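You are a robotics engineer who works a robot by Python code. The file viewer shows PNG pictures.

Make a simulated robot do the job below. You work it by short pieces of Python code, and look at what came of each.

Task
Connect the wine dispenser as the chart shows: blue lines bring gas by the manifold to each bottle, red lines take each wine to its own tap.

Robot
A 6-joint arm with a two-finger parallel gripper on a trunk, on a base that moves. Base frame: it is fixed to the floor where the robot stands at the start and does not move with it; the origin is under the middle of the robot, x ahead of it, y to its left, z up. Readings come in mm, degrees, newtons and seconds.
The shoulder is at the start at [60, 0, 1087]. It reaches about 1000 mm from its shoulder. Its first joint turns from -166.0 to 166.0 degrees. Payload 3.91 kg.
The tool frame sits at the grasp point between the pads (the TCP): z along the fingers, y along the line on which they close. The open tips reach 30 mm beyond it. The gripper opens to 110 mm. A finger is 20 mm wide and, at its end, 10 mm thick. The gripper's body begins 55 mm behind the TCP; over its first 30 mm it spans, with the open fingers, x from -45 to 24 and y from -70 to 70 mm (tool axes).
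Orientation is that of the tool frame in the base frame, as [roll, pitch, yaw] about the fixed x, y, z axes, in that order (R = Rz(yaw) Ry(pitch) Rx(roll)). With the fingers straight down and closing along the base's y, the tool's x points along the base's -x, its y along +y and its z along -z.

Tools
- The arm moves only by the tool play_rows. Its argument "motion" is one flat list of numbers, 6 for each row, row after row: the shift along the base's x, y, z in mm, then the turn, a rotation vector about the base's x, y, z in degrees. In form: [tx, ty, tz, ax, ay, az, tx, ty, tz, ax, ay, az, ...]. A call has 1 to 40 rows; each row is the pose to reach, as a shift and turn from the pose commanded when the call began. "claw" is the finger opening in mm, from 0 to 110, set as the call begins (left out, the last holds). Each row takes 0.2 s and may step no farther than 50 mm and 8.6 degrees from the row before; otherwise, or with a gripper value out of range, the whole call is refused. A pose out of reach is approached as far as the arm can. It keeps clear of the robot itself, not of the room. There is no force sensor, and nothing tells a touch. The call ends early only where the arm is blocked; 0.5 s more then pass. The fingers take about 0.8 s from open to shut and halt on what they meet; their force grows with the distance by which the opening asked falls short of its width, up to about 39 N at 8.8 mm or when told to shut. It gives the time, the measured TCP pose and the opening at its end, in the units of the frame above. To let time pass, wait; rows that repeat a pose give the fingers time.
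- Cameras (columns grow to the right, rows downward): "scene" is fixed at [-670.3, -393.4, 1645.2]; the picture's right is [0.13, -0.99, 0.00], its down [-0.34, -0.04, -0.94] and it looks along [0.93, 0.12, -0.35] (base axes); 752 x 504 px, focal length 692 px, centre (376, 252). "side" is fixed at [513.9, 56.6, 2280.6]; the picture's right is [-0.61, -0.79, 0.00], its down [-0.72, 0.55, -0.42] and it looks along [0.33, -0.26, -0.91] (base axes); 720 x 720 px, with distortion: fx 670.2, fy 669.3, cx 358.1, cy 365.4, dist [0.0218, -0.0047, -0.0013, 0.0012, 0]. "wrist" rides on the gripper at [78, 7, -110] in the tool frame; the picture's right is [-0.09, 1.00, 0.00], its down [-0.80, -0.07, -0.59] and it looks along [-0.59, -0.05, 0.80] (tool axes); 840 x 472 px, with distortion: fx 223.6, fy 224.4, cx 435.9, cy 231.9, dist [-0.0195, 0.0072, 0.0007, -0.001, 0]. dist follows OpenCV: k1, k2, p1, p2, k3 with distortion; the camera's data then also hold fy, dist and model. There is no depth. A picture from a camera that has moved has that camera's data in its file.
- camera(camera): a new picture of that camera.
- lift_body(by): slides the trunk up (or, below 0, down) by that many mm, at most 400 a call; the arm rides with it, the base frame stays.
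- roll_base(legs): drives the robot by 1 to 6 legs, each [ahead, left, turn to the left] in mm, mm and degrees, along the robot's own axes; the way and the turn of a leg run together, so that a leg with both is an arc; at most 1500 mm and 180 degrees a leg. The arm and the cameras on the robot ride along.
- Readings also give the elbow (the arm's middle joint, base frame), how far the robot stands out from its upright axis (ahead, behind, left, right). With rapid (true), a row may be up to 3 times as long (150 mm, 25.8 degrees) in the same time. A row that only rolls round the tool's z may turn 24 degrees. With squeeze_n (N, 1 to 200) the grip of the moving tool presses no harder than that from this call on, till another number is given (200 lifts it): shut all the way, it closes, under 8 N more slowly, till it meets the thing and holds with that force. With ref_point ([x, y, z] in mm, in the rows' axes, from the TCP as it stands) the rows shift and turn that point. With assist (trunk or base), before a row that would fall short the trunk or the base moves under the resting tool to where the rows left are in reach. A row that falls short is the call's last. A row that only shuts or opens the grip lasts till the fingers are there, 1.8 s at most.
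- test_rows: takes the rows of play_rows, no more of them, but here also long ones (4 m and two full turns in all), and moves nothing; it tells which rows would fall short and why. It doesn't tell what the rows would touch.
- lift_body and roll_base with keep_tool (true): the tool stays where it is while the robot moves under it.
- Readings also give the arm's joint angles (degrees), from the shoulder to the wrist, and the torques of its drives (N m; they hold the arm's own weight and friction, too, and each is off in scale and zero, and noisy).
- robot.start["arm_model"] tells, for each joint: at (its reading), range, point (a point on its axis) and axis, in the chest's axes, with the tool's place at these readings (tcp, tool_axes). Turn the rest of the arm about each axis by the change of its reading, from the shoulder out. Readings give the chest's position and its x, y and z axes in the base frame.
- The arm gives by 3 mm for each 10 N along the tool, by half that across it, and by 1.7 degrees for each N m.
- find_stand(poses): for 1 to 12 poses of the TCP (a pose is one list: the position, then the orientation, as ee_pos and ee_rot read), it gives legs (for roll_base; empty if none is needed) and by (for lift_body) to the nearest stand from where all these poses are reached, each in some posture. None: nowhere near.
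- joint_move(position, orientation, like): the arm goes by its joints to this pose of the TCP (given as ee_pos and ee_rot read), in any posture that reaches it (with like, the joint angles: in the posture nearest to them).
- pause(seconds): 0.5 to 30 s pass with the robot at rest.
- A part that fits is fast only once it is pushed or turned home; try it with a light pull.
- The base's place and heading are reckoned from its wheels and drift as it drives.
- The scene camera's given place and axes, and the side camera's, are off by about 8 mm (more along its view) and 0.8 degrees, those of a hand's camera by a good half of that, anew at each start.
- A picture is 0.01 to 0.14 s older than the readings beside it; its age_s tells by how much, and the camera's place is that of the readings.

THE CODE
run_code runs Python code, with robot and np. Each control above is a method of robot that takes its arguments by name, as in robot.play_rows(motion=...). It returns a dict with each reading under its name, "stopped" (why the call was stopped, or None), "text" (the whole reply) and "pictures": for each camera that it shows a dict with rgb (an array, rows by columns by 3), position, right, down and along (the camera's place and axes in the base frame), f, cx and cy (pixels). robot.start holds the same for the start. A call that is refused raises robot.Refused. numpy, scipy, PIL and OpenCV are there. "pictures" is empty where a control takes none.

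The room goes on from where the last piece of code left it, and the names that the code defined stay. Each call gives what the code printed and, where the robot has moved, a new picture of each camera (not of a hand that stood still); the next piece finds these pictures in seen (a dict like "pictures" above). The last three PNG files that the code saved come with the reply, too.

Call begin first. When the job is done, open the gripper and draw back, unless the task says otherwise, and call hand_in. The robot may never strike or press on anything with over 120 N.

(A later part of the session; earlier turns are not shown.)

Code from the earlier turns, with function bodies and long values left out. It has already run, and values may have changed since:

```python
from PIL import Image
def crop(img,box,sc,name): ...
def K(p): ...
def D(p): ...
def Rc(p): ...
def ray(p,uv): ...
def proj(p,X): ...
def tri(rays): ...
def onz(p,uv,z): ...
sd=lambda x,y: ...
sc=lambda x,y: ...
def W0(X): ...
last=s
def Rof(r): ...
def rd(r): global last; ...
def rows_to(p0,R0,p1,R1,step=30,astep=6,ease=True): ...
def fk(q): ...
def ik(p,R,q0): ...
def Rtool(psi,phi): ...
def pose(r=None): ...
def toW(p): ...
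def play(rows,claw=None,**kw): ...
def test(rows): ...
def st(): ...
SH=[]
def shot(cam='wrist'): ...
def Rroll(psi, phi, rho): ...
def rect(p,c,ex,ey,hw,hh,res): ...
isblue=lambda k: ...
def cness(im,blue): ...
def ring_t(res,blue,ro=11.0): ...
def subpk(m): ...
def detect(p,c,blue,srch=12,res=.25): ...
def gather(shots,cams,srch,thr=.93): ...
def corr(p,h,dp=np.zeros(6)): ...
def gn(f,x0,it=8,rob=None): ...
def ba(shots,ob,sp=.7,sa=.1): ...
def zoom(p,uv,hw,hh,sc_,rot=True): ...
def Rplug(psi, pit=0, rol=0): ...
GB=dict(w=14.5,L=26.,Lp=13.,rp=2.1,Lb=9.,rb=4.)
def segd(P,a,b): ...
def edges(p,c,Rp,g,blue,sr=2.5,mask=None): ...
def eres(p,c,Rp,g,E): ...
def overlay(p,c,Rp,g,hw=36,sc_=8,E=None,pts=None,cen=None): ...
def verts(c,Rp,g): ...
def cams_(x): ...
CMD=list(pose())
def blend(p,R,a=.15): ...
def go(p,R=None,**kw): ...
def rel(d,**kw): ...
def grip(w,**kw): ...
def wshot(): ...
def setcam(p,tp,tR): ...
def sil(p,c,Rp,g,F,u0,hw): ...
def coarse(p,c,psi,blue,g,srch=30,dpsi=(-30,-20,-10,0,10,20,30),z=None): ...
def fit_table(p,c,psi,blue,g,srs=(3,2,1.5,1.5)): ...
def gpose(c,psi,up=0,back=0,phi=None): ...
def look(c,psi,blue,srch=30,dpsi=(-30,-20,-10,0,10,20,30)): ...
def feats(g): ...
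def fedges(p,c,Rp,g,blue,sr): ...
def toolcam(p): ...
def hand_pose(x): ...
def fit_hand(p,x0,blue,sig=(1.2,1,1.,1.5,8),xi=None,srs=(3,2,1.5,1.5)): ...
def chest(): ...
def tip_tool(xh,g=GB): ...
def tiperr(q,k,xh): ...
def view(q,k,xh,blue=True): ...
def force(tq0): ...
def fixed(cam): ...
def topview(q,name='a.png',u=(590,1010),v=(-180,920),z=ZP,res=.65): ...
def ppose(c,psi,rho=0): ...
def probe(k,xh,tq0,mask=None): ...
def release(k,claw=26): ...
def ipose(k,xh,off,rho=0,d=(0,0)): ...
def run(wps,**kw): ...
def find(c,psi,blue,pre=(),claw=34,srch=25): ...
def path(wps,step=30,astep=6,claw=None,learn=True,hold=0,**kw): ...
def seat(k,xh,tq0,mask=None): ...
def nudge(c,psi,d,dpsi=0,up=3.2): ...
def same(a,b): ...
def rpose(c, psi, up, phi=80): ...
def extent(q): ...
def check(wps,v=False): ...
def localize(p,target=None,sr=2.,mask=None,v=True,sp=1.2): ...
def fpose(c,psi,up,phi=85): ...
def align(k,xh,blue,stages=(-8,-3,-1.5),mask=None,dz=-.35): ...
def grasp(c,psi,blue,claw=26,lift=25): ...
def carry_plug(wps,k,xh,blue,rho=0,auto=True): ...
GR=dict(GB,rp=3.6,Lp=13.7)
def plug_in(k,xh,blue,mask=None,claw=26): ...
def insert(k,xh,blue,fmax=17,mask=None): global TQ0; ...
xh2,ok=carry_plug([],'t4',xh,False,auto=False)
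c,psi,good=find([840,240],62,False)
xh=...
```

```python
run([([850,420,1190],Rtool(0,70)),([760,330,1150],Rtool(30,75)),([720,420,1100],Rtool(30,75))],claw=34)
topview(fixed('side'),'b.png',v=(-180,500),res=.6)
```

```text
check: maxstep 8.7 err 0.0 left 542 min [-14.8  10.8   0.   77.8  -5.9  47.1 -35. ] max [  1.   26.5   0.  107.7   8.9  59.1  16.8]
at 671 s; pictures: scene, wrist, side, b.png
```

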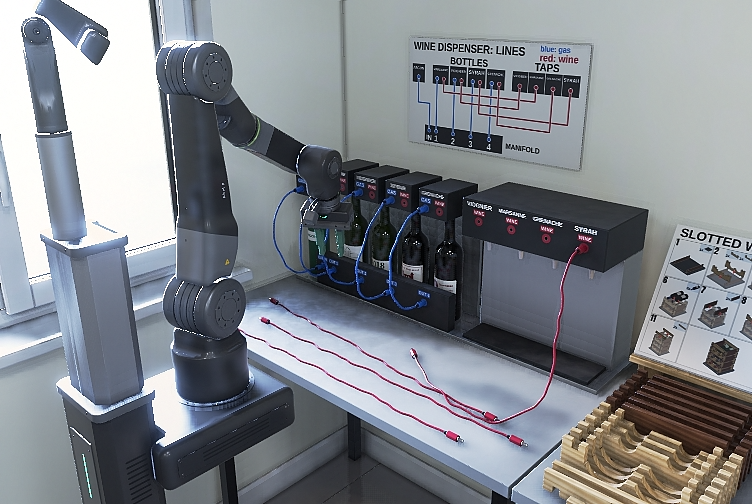

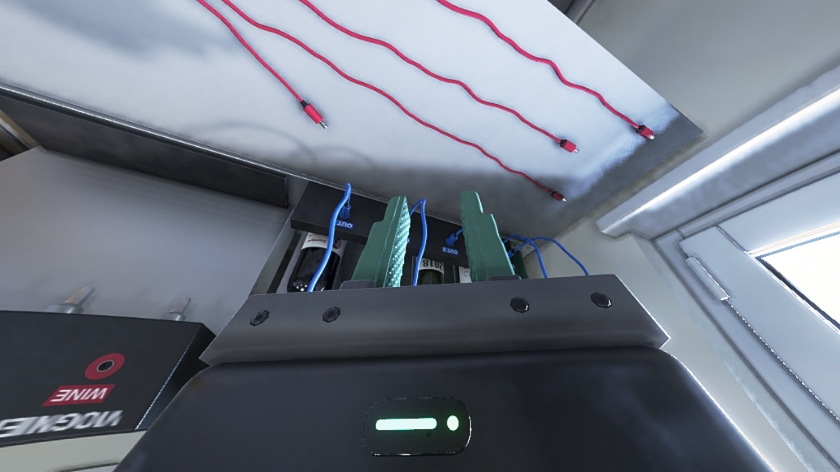

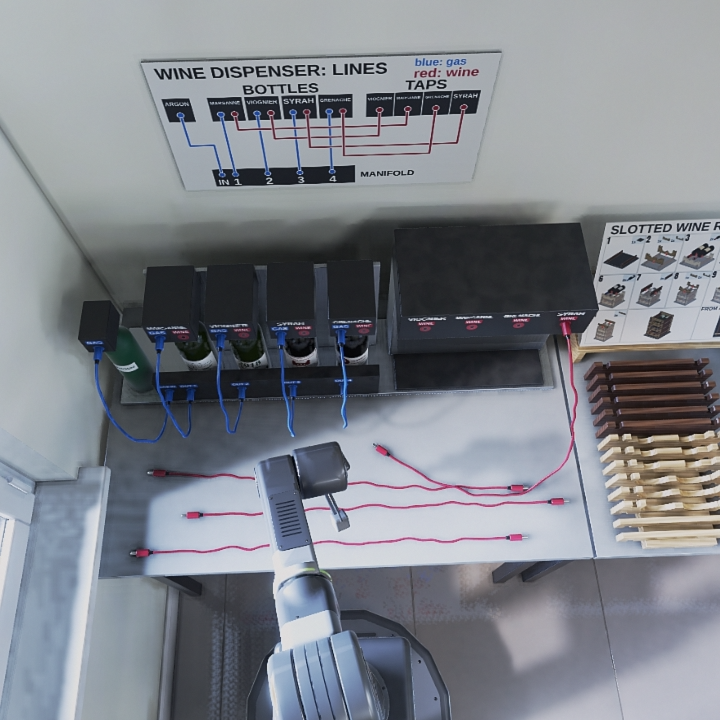

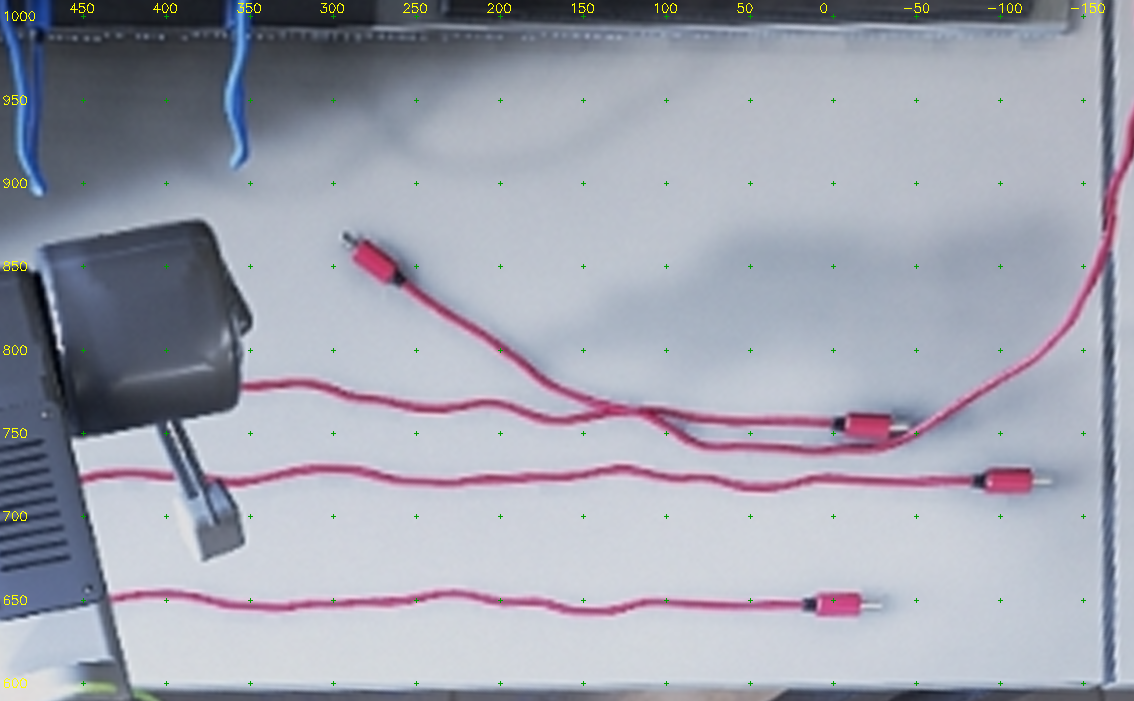

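```python
def carry(wps,xh,blue,step=16,astep=4):
    if not check(wps): raise RuntimeError('check failed')
    for w in wps:
        path([w],step=step,astep=astep)
        if last['finger_gap']<11: raise RuntimeError('lost at %s'%np.round(CMD[0]))
def carry_plug(wps,k,xh,blue,rho=0,auto=True):
    carry(wps+[ipose(k,xh,20,rho)],xh,blue);print('gap',last['finger_gap'])
    p=wshot();xh2,im=fit_hand(p,xh,blue,sig=(.7,.5,.7,1,4));Image.fromarray(im).save('a.png')
    if auto and same(xh,xh2):
        xh=(xh+xh2)/2;return xh,plug_in(k,xh,blue)
    return xh2,False
c,psi,good=find([853,275],52,False,[([780,290,980],Rtool(50,75))])
if good:
    xh=grasp(c,psi,False)
    carry([ppose([835,265,880],52),ppose([815,265,940],50)],xh,False)
    p=wshot();x2,im=fit_hand(p,xh,False,sig=(.7,.5,.7,1,4));Image.fromarray(im).save('a.png')
```

```text
code44:6: RuntimeWarning: invalid value encountered in sqrt
  a6=axis(5);a4=axis(3);wc=W(pts[5]);el=W(pts[3]);cyl=lambda c,a,h,r:max((c+s_*a*h)[1] for s_ in(1,-1))+r*np.sqrt(1-a[1]**2)
check: maxstep 8.5 err 0.0 left 486 min [-10.8  13.7   0.   87.4   7.9  37.5 -90.4] max [ 14.1  50.9   0.  107.1  30.9  45.5 -27.2]
plug [853.3 275.6 807.3] 53.4 score 0.42 n 56 rms 0.06 meas-cmd [-0.4 -1.4 -0.4]
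plug [853.3 275.8 807.3] 53.0 score 0.35 n 49 rms 0.07 meas-cmd [ 0.6  0.2 -0.6]
touch [(-1.5, -2.3), (-2.5, 0.2), (-3.5, -3.0), (-4.5, -6.9)] -2.8
hand [2.02, 0.16, 2.2, 1.1, -0.19] n 25 rms 0.09 {'f': -0.01, 't': 0.0, 'b': -0.01, 'c': 9.0}
gap 13.1 12.5 12.5 dz -0.1
hand [1.96, -0.22, 1.85, -0.46, -1.78] n 26 rms 0.26 {'f': 0.08, 't': -0.35, 'b': -0.01, 'c': 0.09}
check: maxstep 3.8 err 0.0 left 400 min [ 13.5  37.9   0.   88.4  26.7  37.2 -90.6] max [ 14.5  50.1   0.   93.   31.   43.3 -83.4]
hand [1.94, -0.47, 1.77, -1.32, -2.09] n 28 rms 0.31 {'f': 0.18, 't': -0.48, 'b': -0.0, 'c': 0.05}
at 690 s; pictures: scene, wrist, side, f.png, g.png, a.png
```

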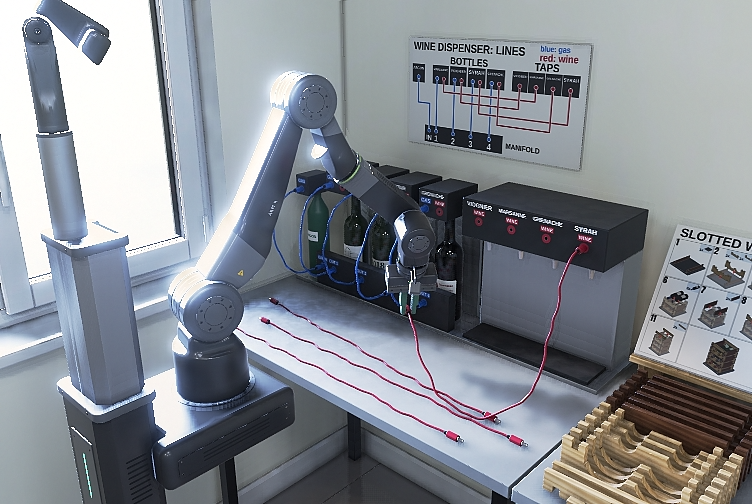

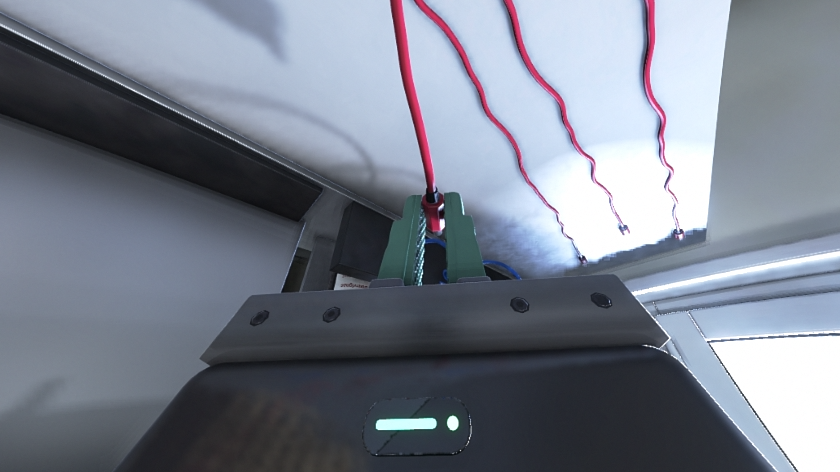

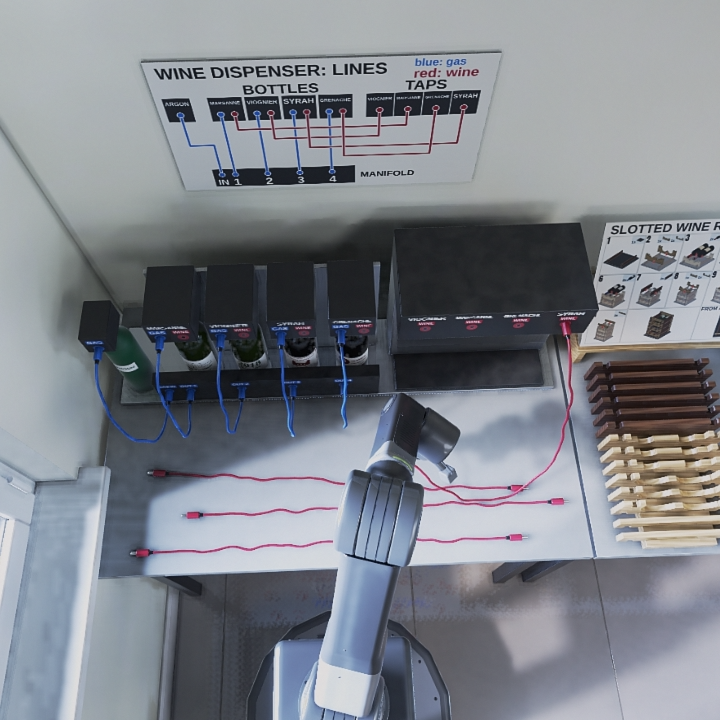

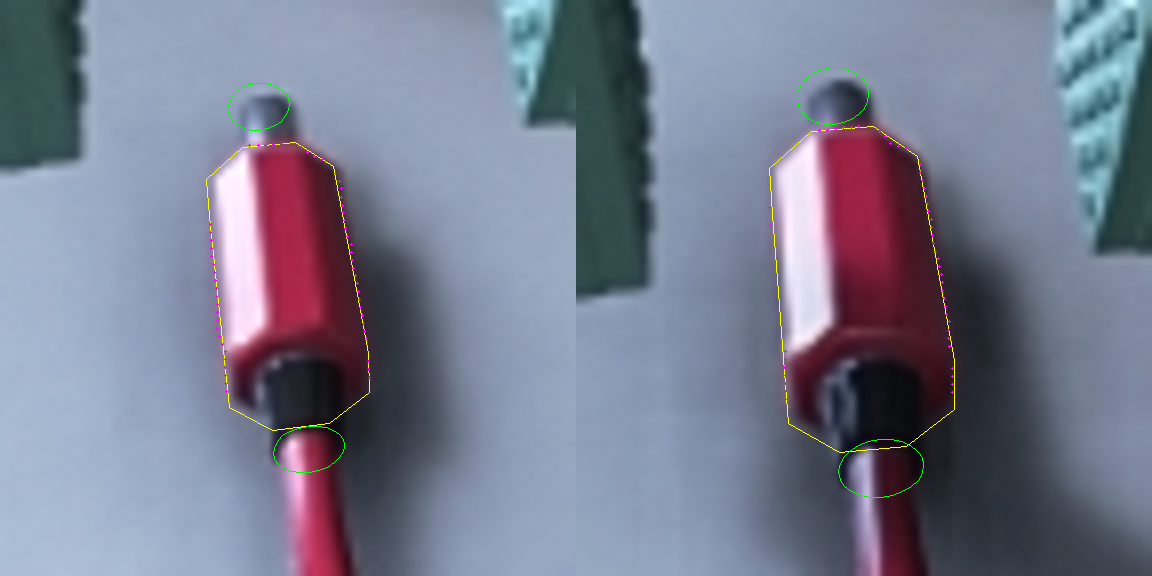

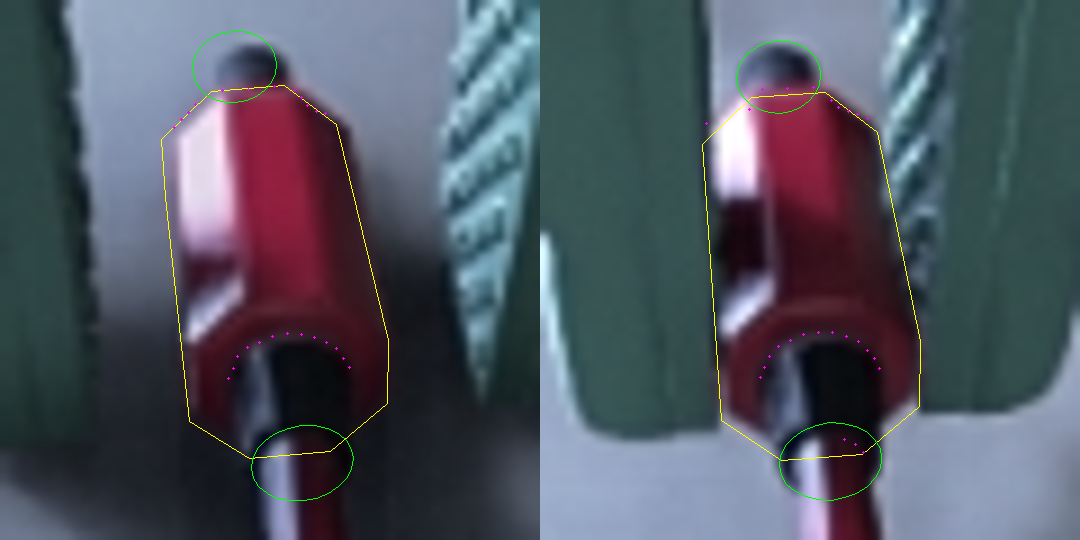

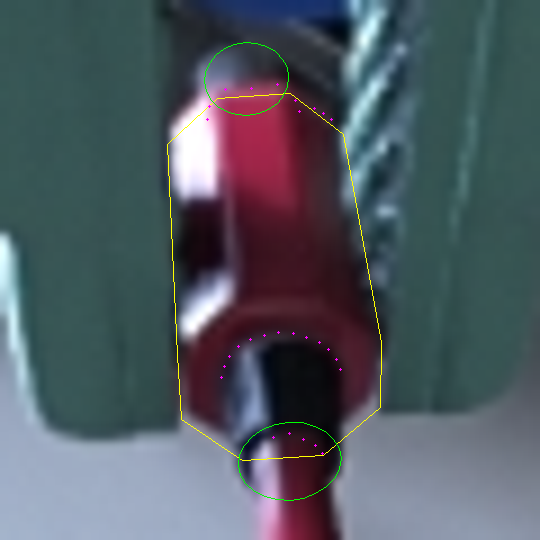

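```python
xh=np.array([2.0,-.3,2.0,-.4,-.2])
xh,ok=carry_plug([ppose([790,350,1060],30),ppose([830,425,1135],5),ppose([890,429,1140],0)],'w3',xh,False)
```

```text
check: maxstep 10.9 err 0.0 left 545 min [-15.9  16.1   0.   73.4  -6.3  42.8 -77. ] max [ 12.4  34.6   0.  100.2  25.5  56.6  17.7]
gap 12.5
hand [2.1, -0.25, 2.11, -0.18, -0.07] n 29 rms 0.16 {'f': -0.02, 't': 9.0, 'b': -0.01, 'c': 0.05}
loc [0.17, -0.2, -0.28, -0.01, -0.08, -0.0] {'g1': (8, 0.04, 0.22), 'g2': (15, -0.03, 0.11), 'g3': (14, -0.05, 0.1), 'g4': (19, -0.01, 0.07), 't1': (36, 0.01, 0.12), 'w1': (36, 0.04, 0.13), 'w2': (36, 0.04, 0.12), 'w3': (9, 0.05, 0.08), 'w4': (36, 0.05, 0.09)}
align [-19.2   0.1  -0.6] [-10.5   0.5   0.2] [-5.1  0.1  0.5] [-3.7 -0.5 -0.2]
depth,force [(-1.2, -0.3), (1.2, 0.7), (2.8, 2.1), (4.9, 2.7), (6.0, 4.2), (7.3, 7.9), (8.1, 10.0), (11.7, 7.4), (12.1, 11.1), (12.2, 14.8), (12.2, 19.9)] e [12.2 -0.2 -0.2] F [19.9 -0.1  4. ]
pull [12.2 -0.2 -0.1] [-3.1 -1.1  1. ]
reseat [12.2 -0.2 -0.2] [15.7 -1.6  3.5]
w3 True
at 720 s; pictures: scene, wrist, side, a.png, al.png, in.png
```

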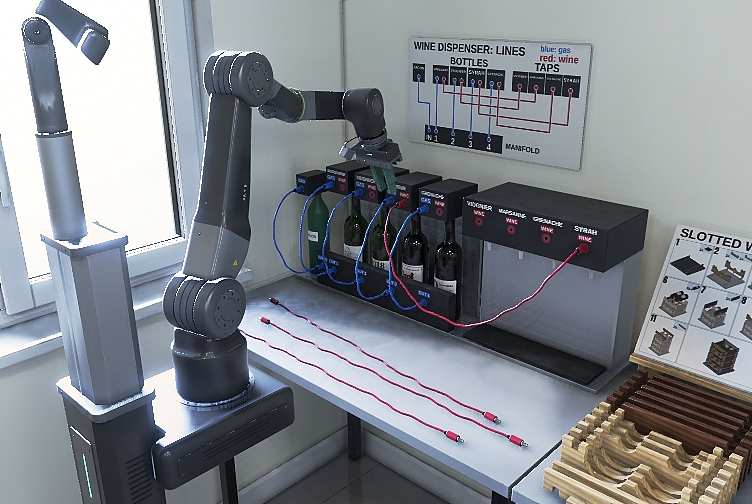

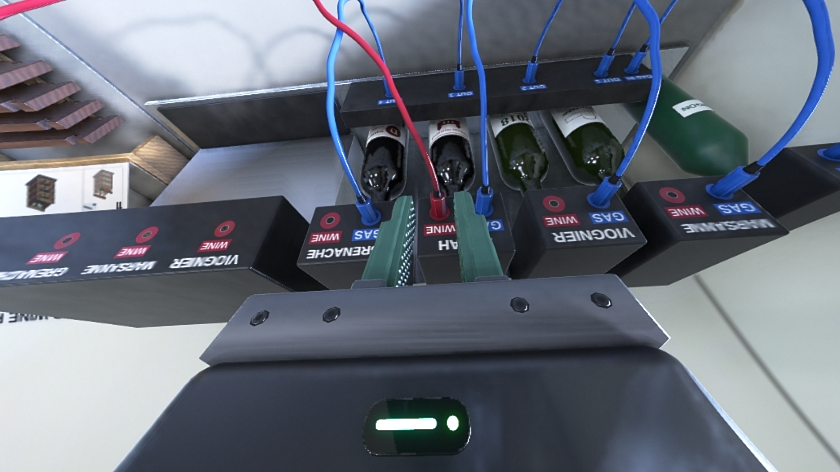

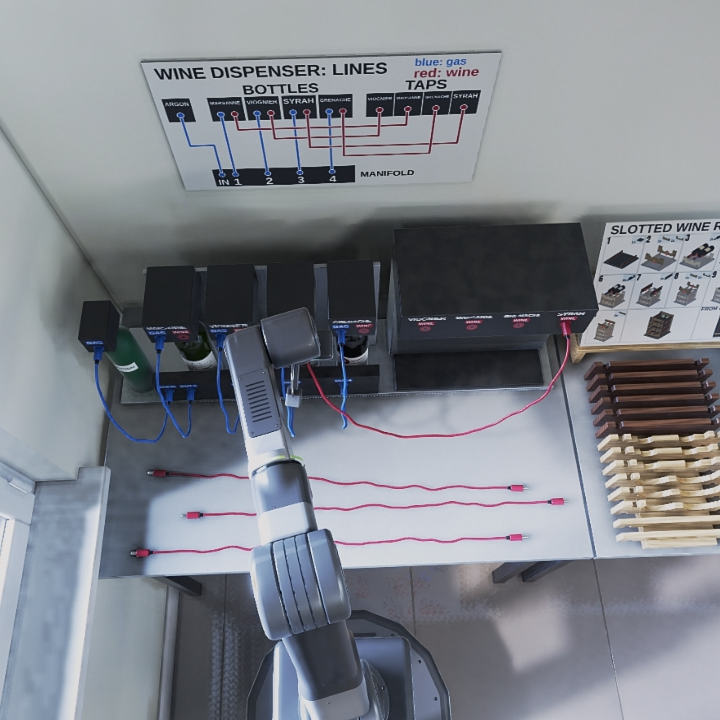

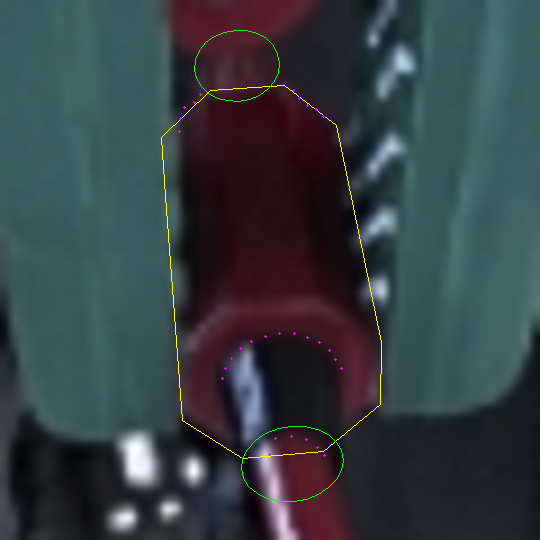

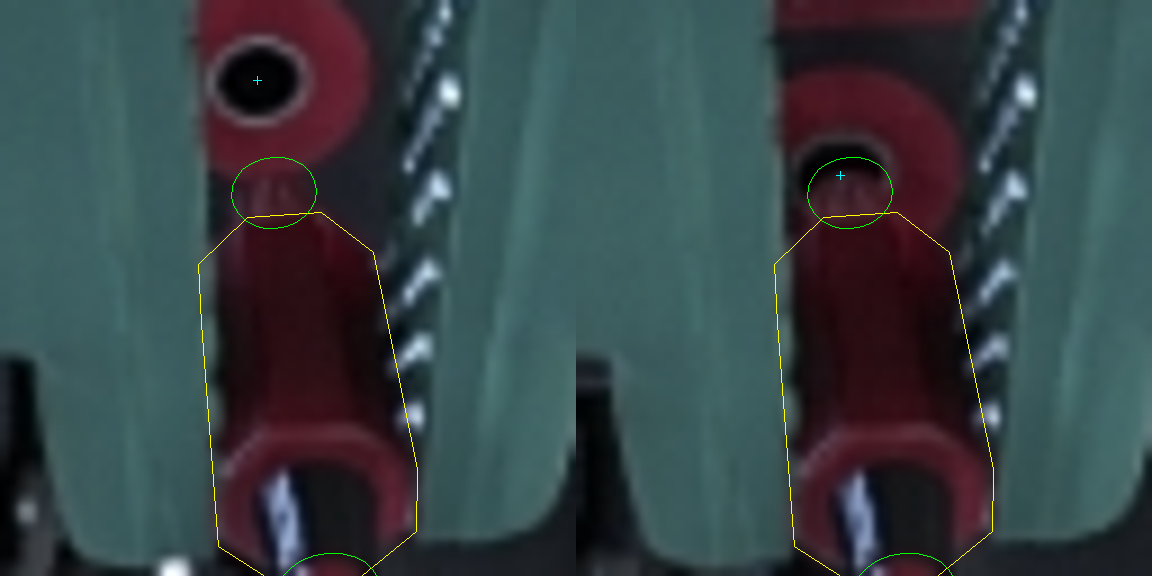

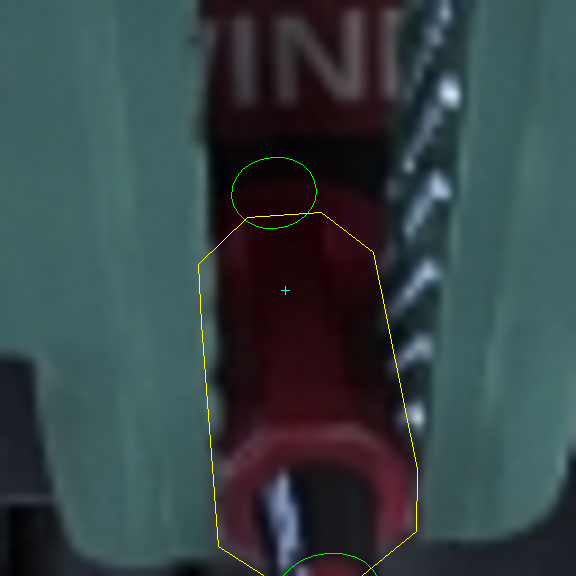

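```python
c,psi,good=find([755.5,-19.6],-93.6,False,[([790,330,1200],Rtool(0,75)),([730,60,1100],Rtool(-70,75))])
if good:
    xh=grasp(c,psi,False)
    carry([ppose([745,-70,900],-92),ppose([735,-90,1050],-75),ppose([745,-70,1160],-45)],xh,False)
    topview(fixed('side'),'b.png')
```

```text
check: maxstep 6.6 err 0.0 left 527 min [-12.4  12.3   0.   74.8 -38.3  29.5   3.3] max [30.2 54.3  0.  94.7 -0.9 63.5 96.1]
plug [755.8 -18.4 807.3] -93.8 score 0.76 n 69 rms 0.14 meas-cmd [0.  0.3 1. ]
plug [755.2 -20.3 807.3] -94.3 score 0.71 n 78 rms 0.14 meas-cmd [-0.2 -0.8  0.9]
touch [(-1.5, -1.4), (-2.5, -0.2), (-3.5, -3.5)] -2.6
hand [1.58, 0.09, 2.16, 0.82, -0.23] n 33 rms 0.2 {'f': 0.0, 't': -0.03, 'b': -0.03, 'c': 0.04}
gap 13.1 12.6 12.6 dz -0.7
hand [1.49, 0.27, 1.46, -2.5, -0.45] n 20 rms 0.39 {'f': 0.02, 't': -0.03, 'b': -0.16, 'c': 9.0}
check: maxstep 6.9 err 0.0 left 360 min [ 32.8  29.    0.   70.4 -36.3  30.3   4.2] max [41.1 55.1  0.  89.4 -1.5 60.5 91.3]
at 746 s; pictures: scene, wrist, side, f.png, g.png, b.png
```

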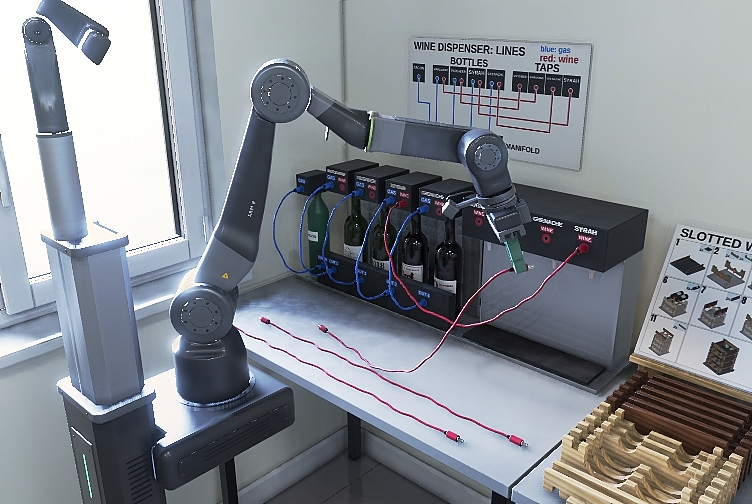

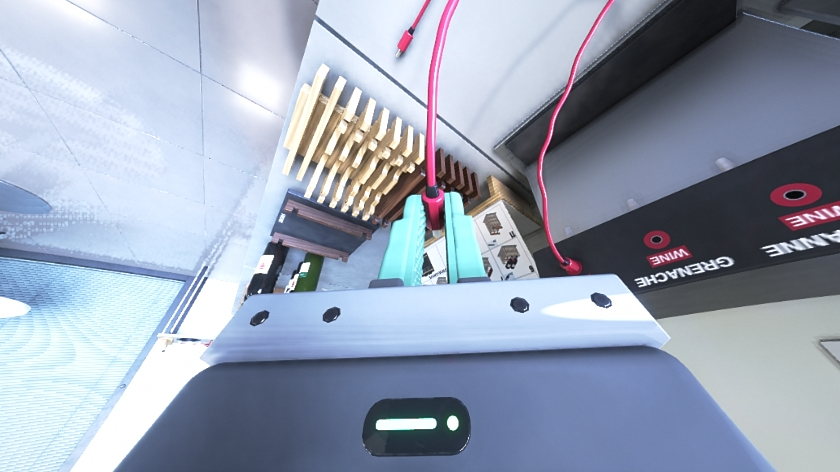

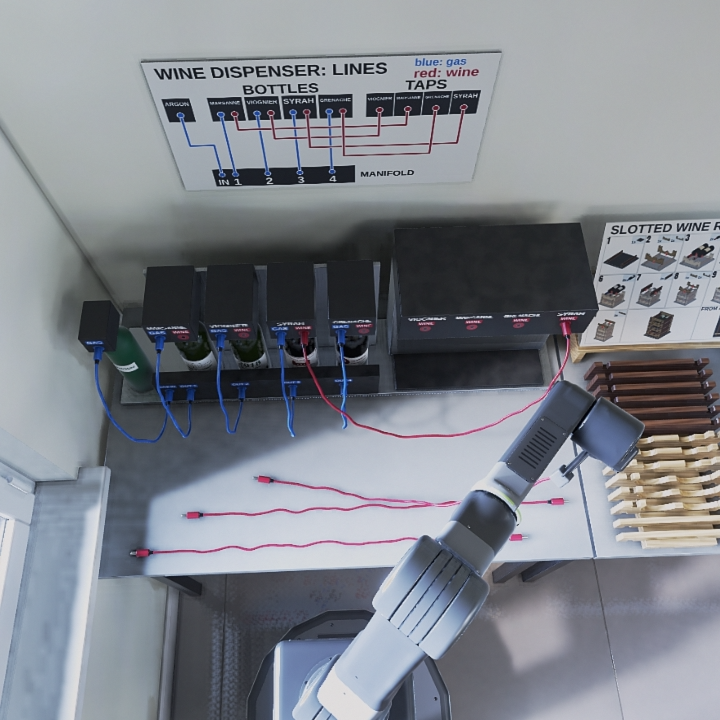

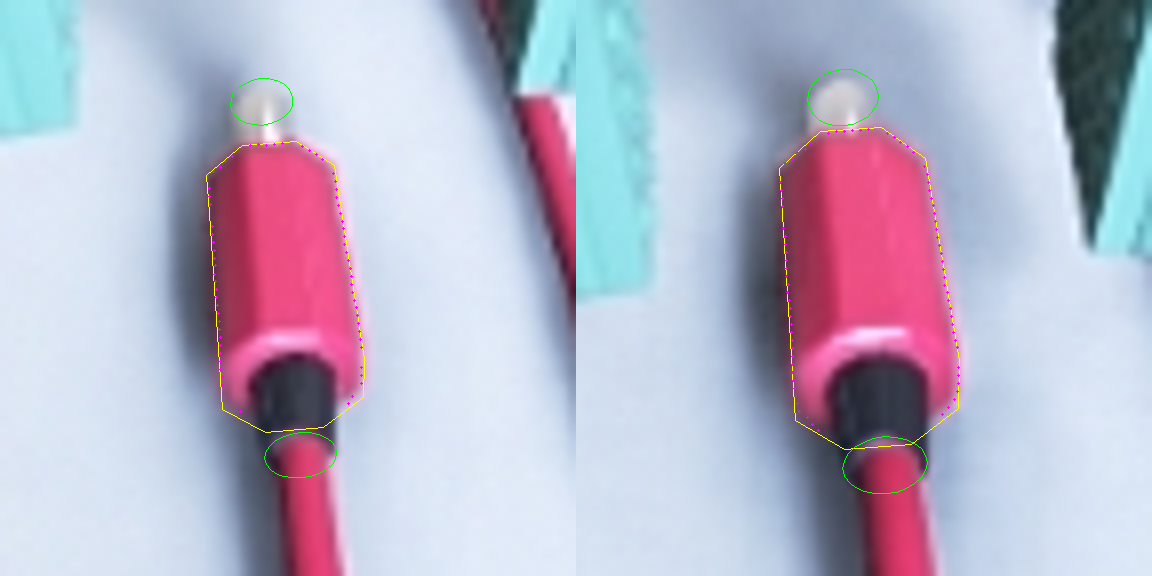

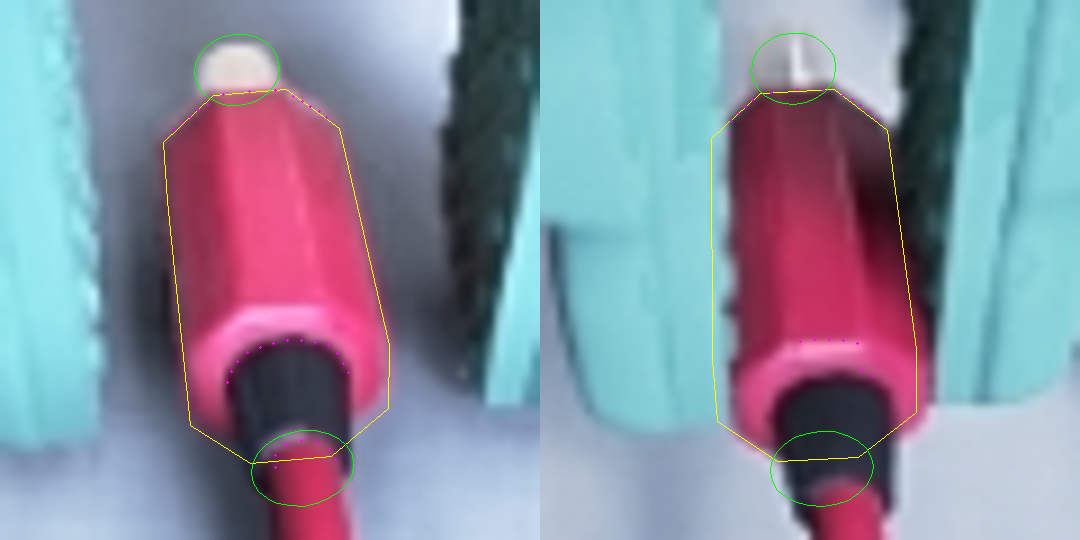

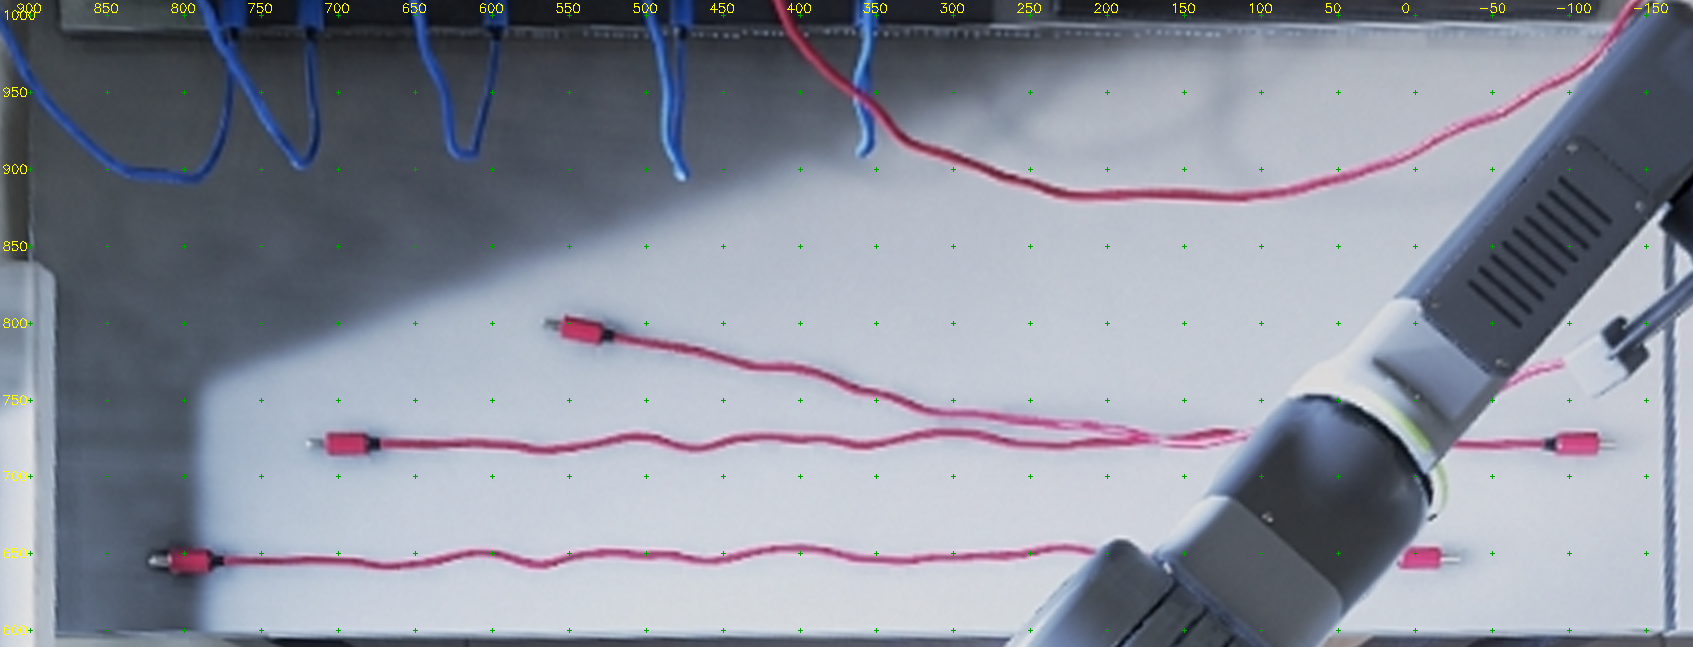

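```python
p=wshot();ims=[]
for xi in ([1.5,-.3,0,0,7],[0,-.3,1,0,7],[0,-.3,0,0,12]):
    x2,im=fit_hand(p,[1.3,-.3,1.2,-.4,5],False,sig=(1.5,.5,1.5,1,10),xi=xi,srs=(4,3,2,1.5));ims.append(im)
Image.fromarray(np.hstack(ims)).save('a.png');print(last['finger_gap'])
Image.fromarray(np.hstack([np.array(zoom(q,(434,210),30,30,9)) for q in SH[-4:]])).save('b.png')
```

```text
hand [1.88, -0.31, 0.18, -0.43, 7.67] n 33 rms 0.21 {'f': -0.04, 't': -0.05, 'b': -0.14, 'c': -0.12}
hand [1.88, -0.3, 0.16, -0.4, 7.65] n 33 rms 0.21 {'f': -0.04, 't': -0.06, 'b': -0.14, 'c': -0.12}
hand [1.91, -0.32, 0.17, -0.46, 7.76] n 33 rms 0.21 {'f': -0.05, 't': -0.04, 'b': -0.14, 'c': -0.13}
12.6
at 746 s; pictures: scene, wrist, side, a.png
```

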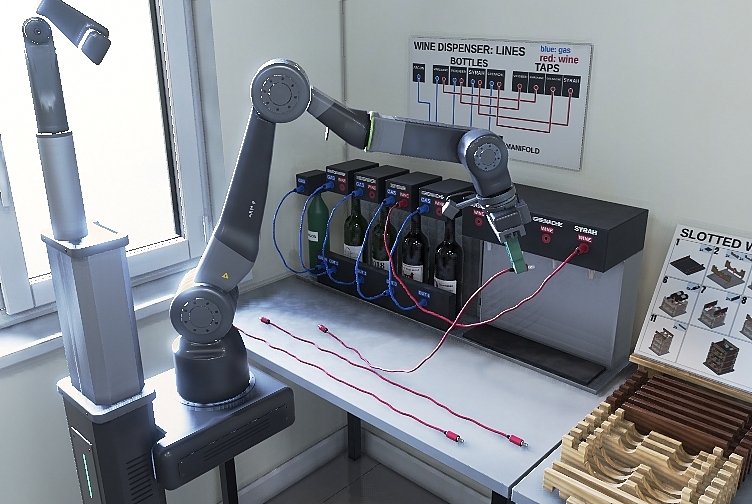

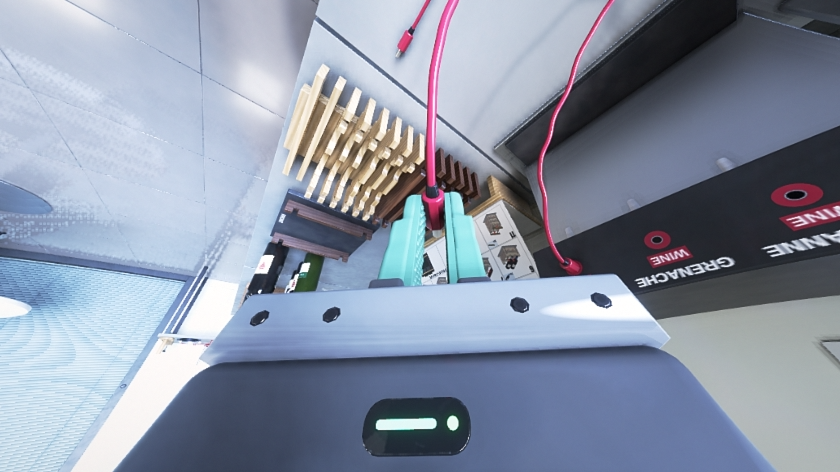

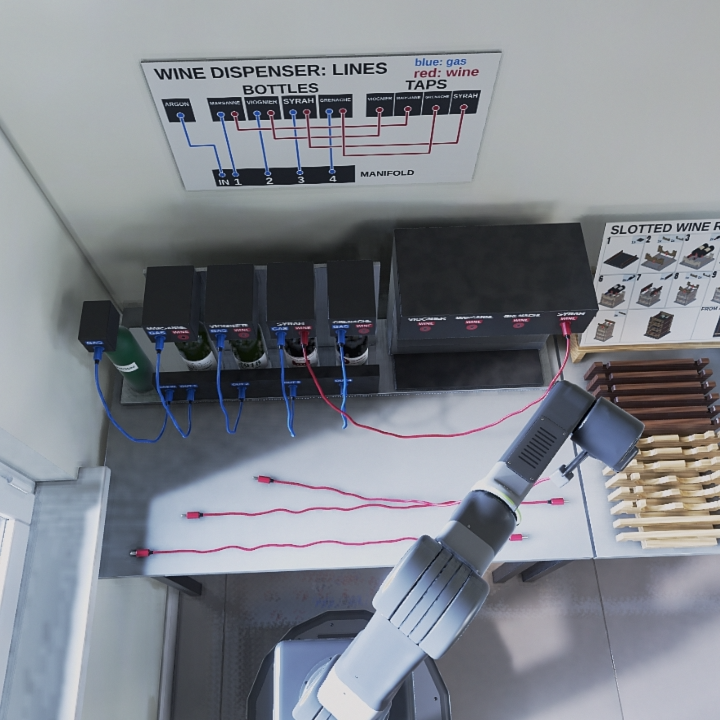

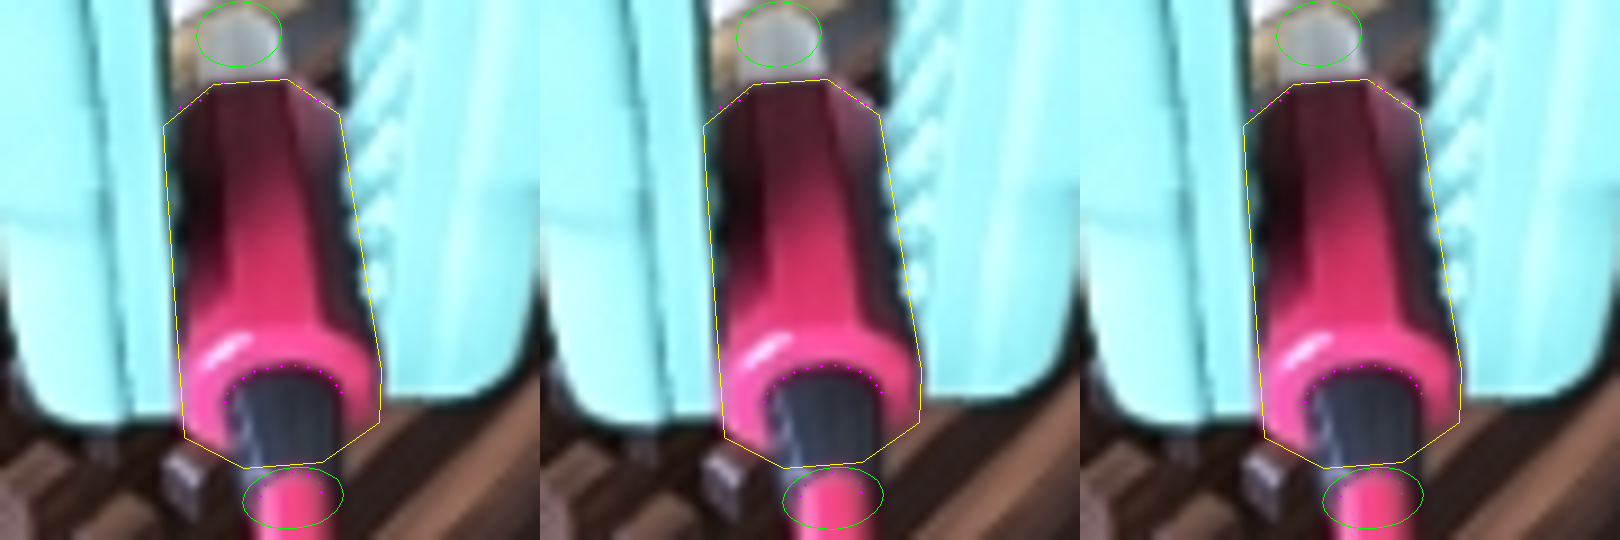

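```python
xh=np.array([1.5,-.3,.5,-.4,7.4])
xh,ok=carry_plug([ppose([820,-10,1165],-15),ppose([890,16,1150],0)],'t3',xh,False)
```

```text
check: maxstep 6.0 err 0.0 left 363 min [ 27.3  29.3   0.   39.4   0.1  61.1 -33.8] max [40.1 48.7  0.  69.5 10.9 80.8 -0.4]
gap 12.6
hand [1.78, -0.19, 0.64, -0.59, 8.37] n 31 rms 0.17 {'f': -0.04, 't': 0.06, 'b': -0.11, 'c': -0.13}
loc [-0.06, 0.81, 1.02, -0.04, -0.03, -0.01] {'t1': (36, 0.04, 0.14), 't2': (36, -0.01, 0.13), 't3': (9, 0.04, 0.09), 't4': (7, 0.12, 0.14)}
align [-18.9   1.9   0.4] [-10.1   0.1   0.2] [-4.6  0.2  1. ] [-3.8 -0.4 -0.2]
depth,force [(-1.1, -0.2), (1.2, -0.1), (2.6, 2.5), (5.2, 2.3), (6.1, 4.1), (6.9, 7.0), (7.9, 9.7), (11.1, 7.9), (12.3, 10.4), (12.3, 13.5), (12.3, 18.0)] e [12.3  0.1 -0.4] F [18.  -4.1  1.4]
pull [12.2  0.1 -0.3] [-3.9 -2.7 -0.5]
reseat [12.3  0.2 -0.5] [17.7 -4.8  2.7]
t3 True
at 774 s; pictures: scene, wrist, side, a.png, al.png, in.png
```

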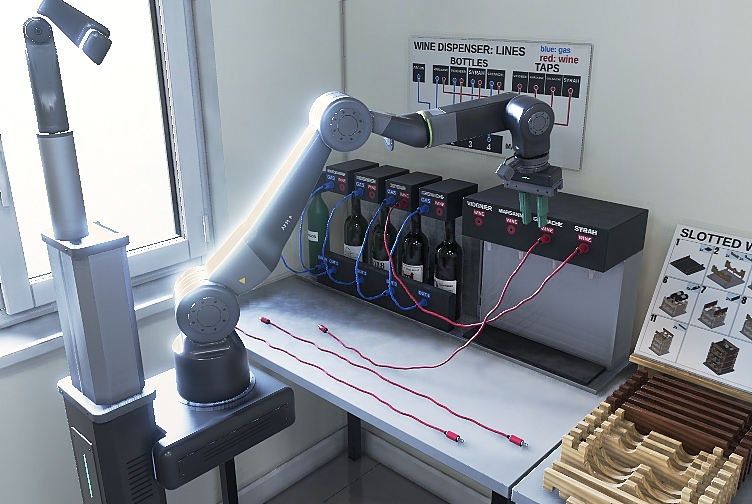

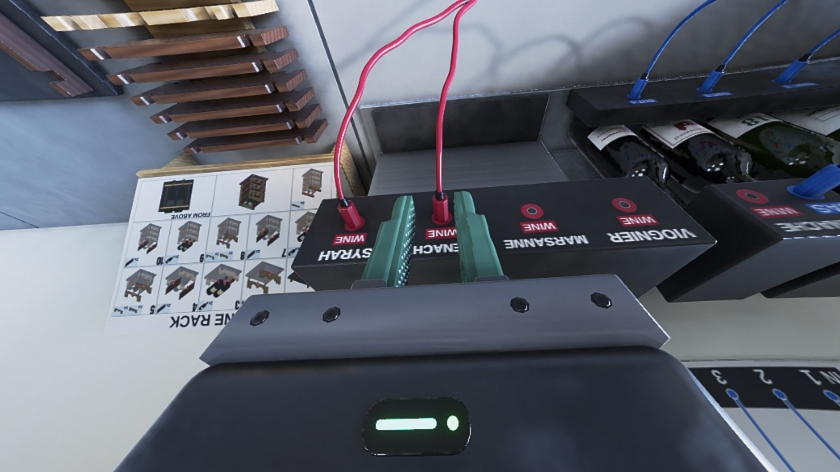

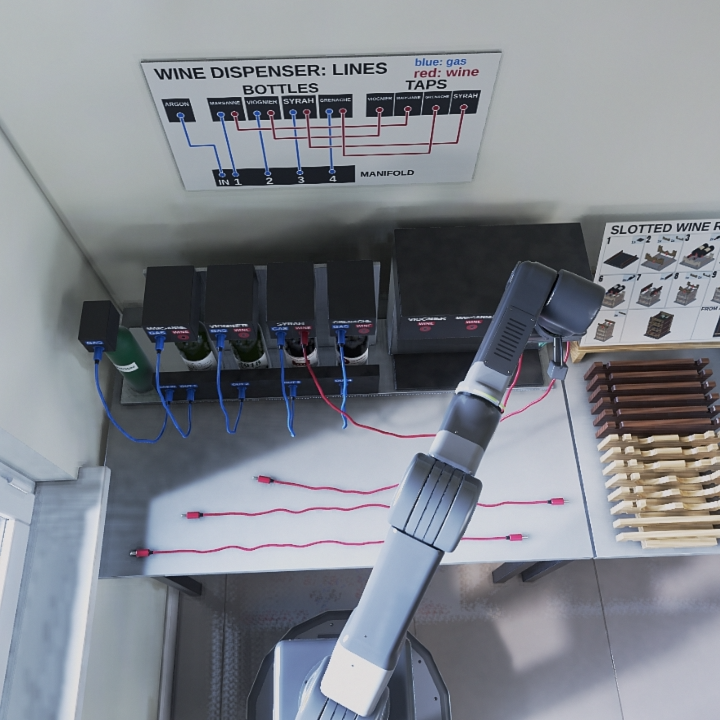

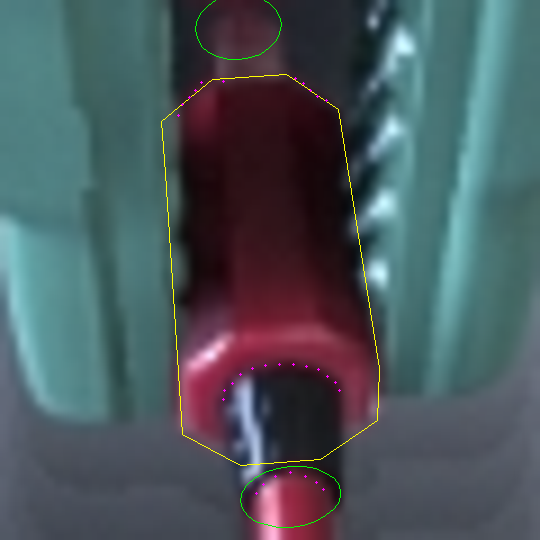

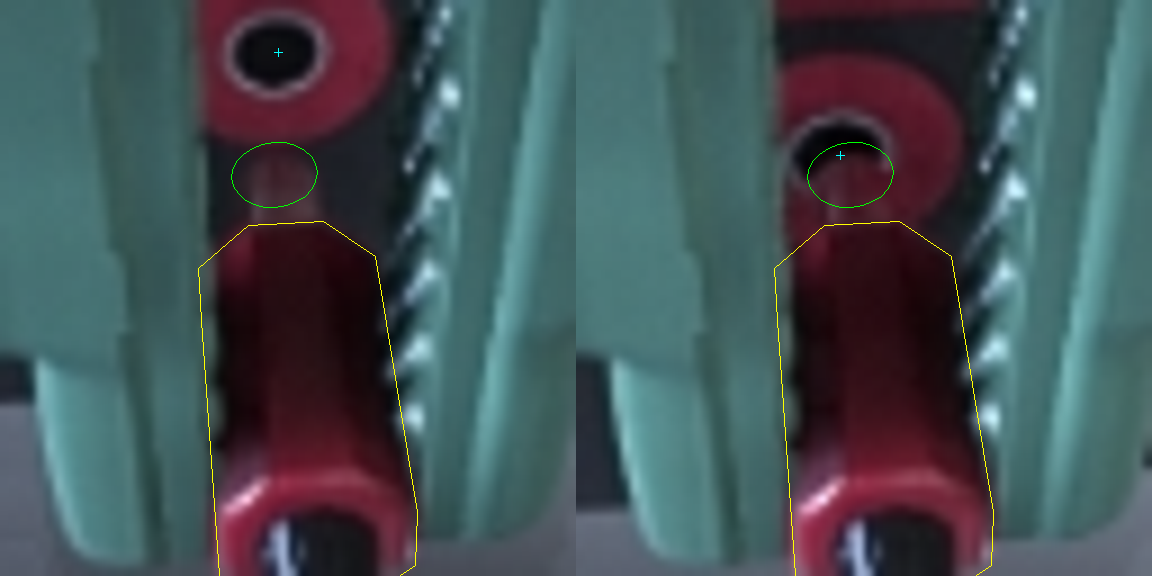

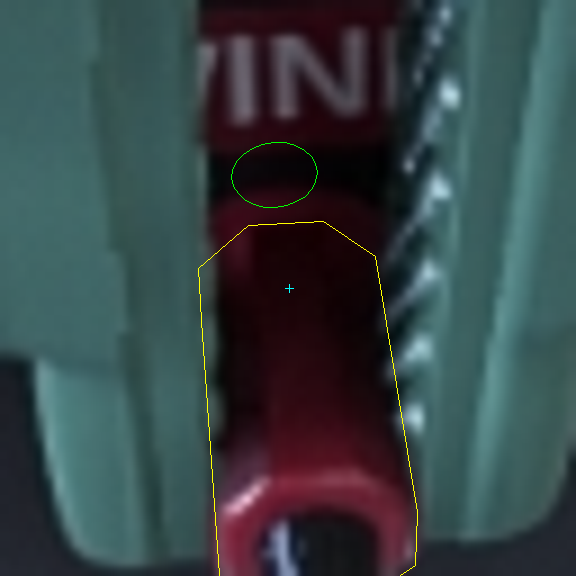

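```python
import io,contextlib
fit_hand1=fit_hand
def fit_hand(p,x0,blue,sig=(1.2,1,1.,1.5,8),xi=None,srs=(3,2,1.5,1.5)):
    g=GB if blue else GR;pt=toolcam(p);best=None;x0=np.array(x0,float)
    for dp,du in ((0,0),(6,-1.5),(12,-2.5),(-6,-1)):
        buf=io.StringIO()
        try:
            with contextlib.redirect_stdout(buf): x,im=fit_hand1(p,x0,blue,sig=sig if dp==0 else (1,sig[1],2,sig[3],12),xi=x0+[0,0,du,0,dp],srs=srs)
        except ValueError: continue
        n=len(fedges(pt,*hand_pose(x),g,blue,.9))+(3 if dp==0 else 0)
        if best is None or n>best[0]: best=(n,x,im,buf.getvalue())
    print(best[3].strip(),'inl',best[0]);return best[1],best[2]
c,psi,good=find([795,542],80,False,[([830,120,1210],Rtool(10,75)),([750,420,1150],Rtool(60,75)),([760,520,1000],Rtool(78,72))])
if good:
    xh=grasp(c,psi,False)
    carry([ppose([775,520,900],78),ppose([760,450,1030],50)],xh,False)
    p=wshot();x2,im=fit_hand(p,xh,False,sig=(.7,.5,.7,1,4));Image.fromarray(im).save('a.png')
```

```text
check: maxstep 8.3 err 0.0 left 575 min [-20.8  12.8   0.   43.8   6.5  32.5 -91. ] max [ 27.1  48.1   0.   99.4  34.1  83.1 -29.9]
plug [795.2 541.9 807.3] 76.8 score 0.64 n 66 rms 0.09 meas-cmd [-1.   0.4 -0.4]
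plug [795.  540.7 807.3] 76.6 score 0.6 n 75 rms 0.11 meas-cmd [-2.  -0.1 -0.4]
touch [(-1.5, -0.9), (-2.5, 0.7), (-3.5, -1.8), (-4.5, -6.4)] -2.9
hand [3.04, -0.2, 2.26, 0.16, -0.9] n 33 rms 0.18 {'f': 0.05, 't': -0.16, 'b': 0.16, 'c': 0.31} inl 36
gap 13.1 12.3 12.3 dz 0.1
hand [3.02, -0.22, 2.43, -0.54, -0.56] n 33 rms 0.14 {'f': 0.03, 't': -0.13, 'b': 0.05, 'c': 0.15} inl 36
check: maxstep 7.4 err 0.0 left 572 min [-18.1  19.6   0.   96.   18.4  30.7 -88.8] max [-12.3  47.6   0.  104.4  35.1  41.5 -50.3]
hand [3.03, -0.26, 2.36, -0.6, -0.33] n 29 rms 0.18 {'f': -0.0, 't': -0.16, 'b': -0.03, 'c': 0.01} inl 31
at 799 s; pictures: scene, wrist, side, f.png, g.png, a.png
```

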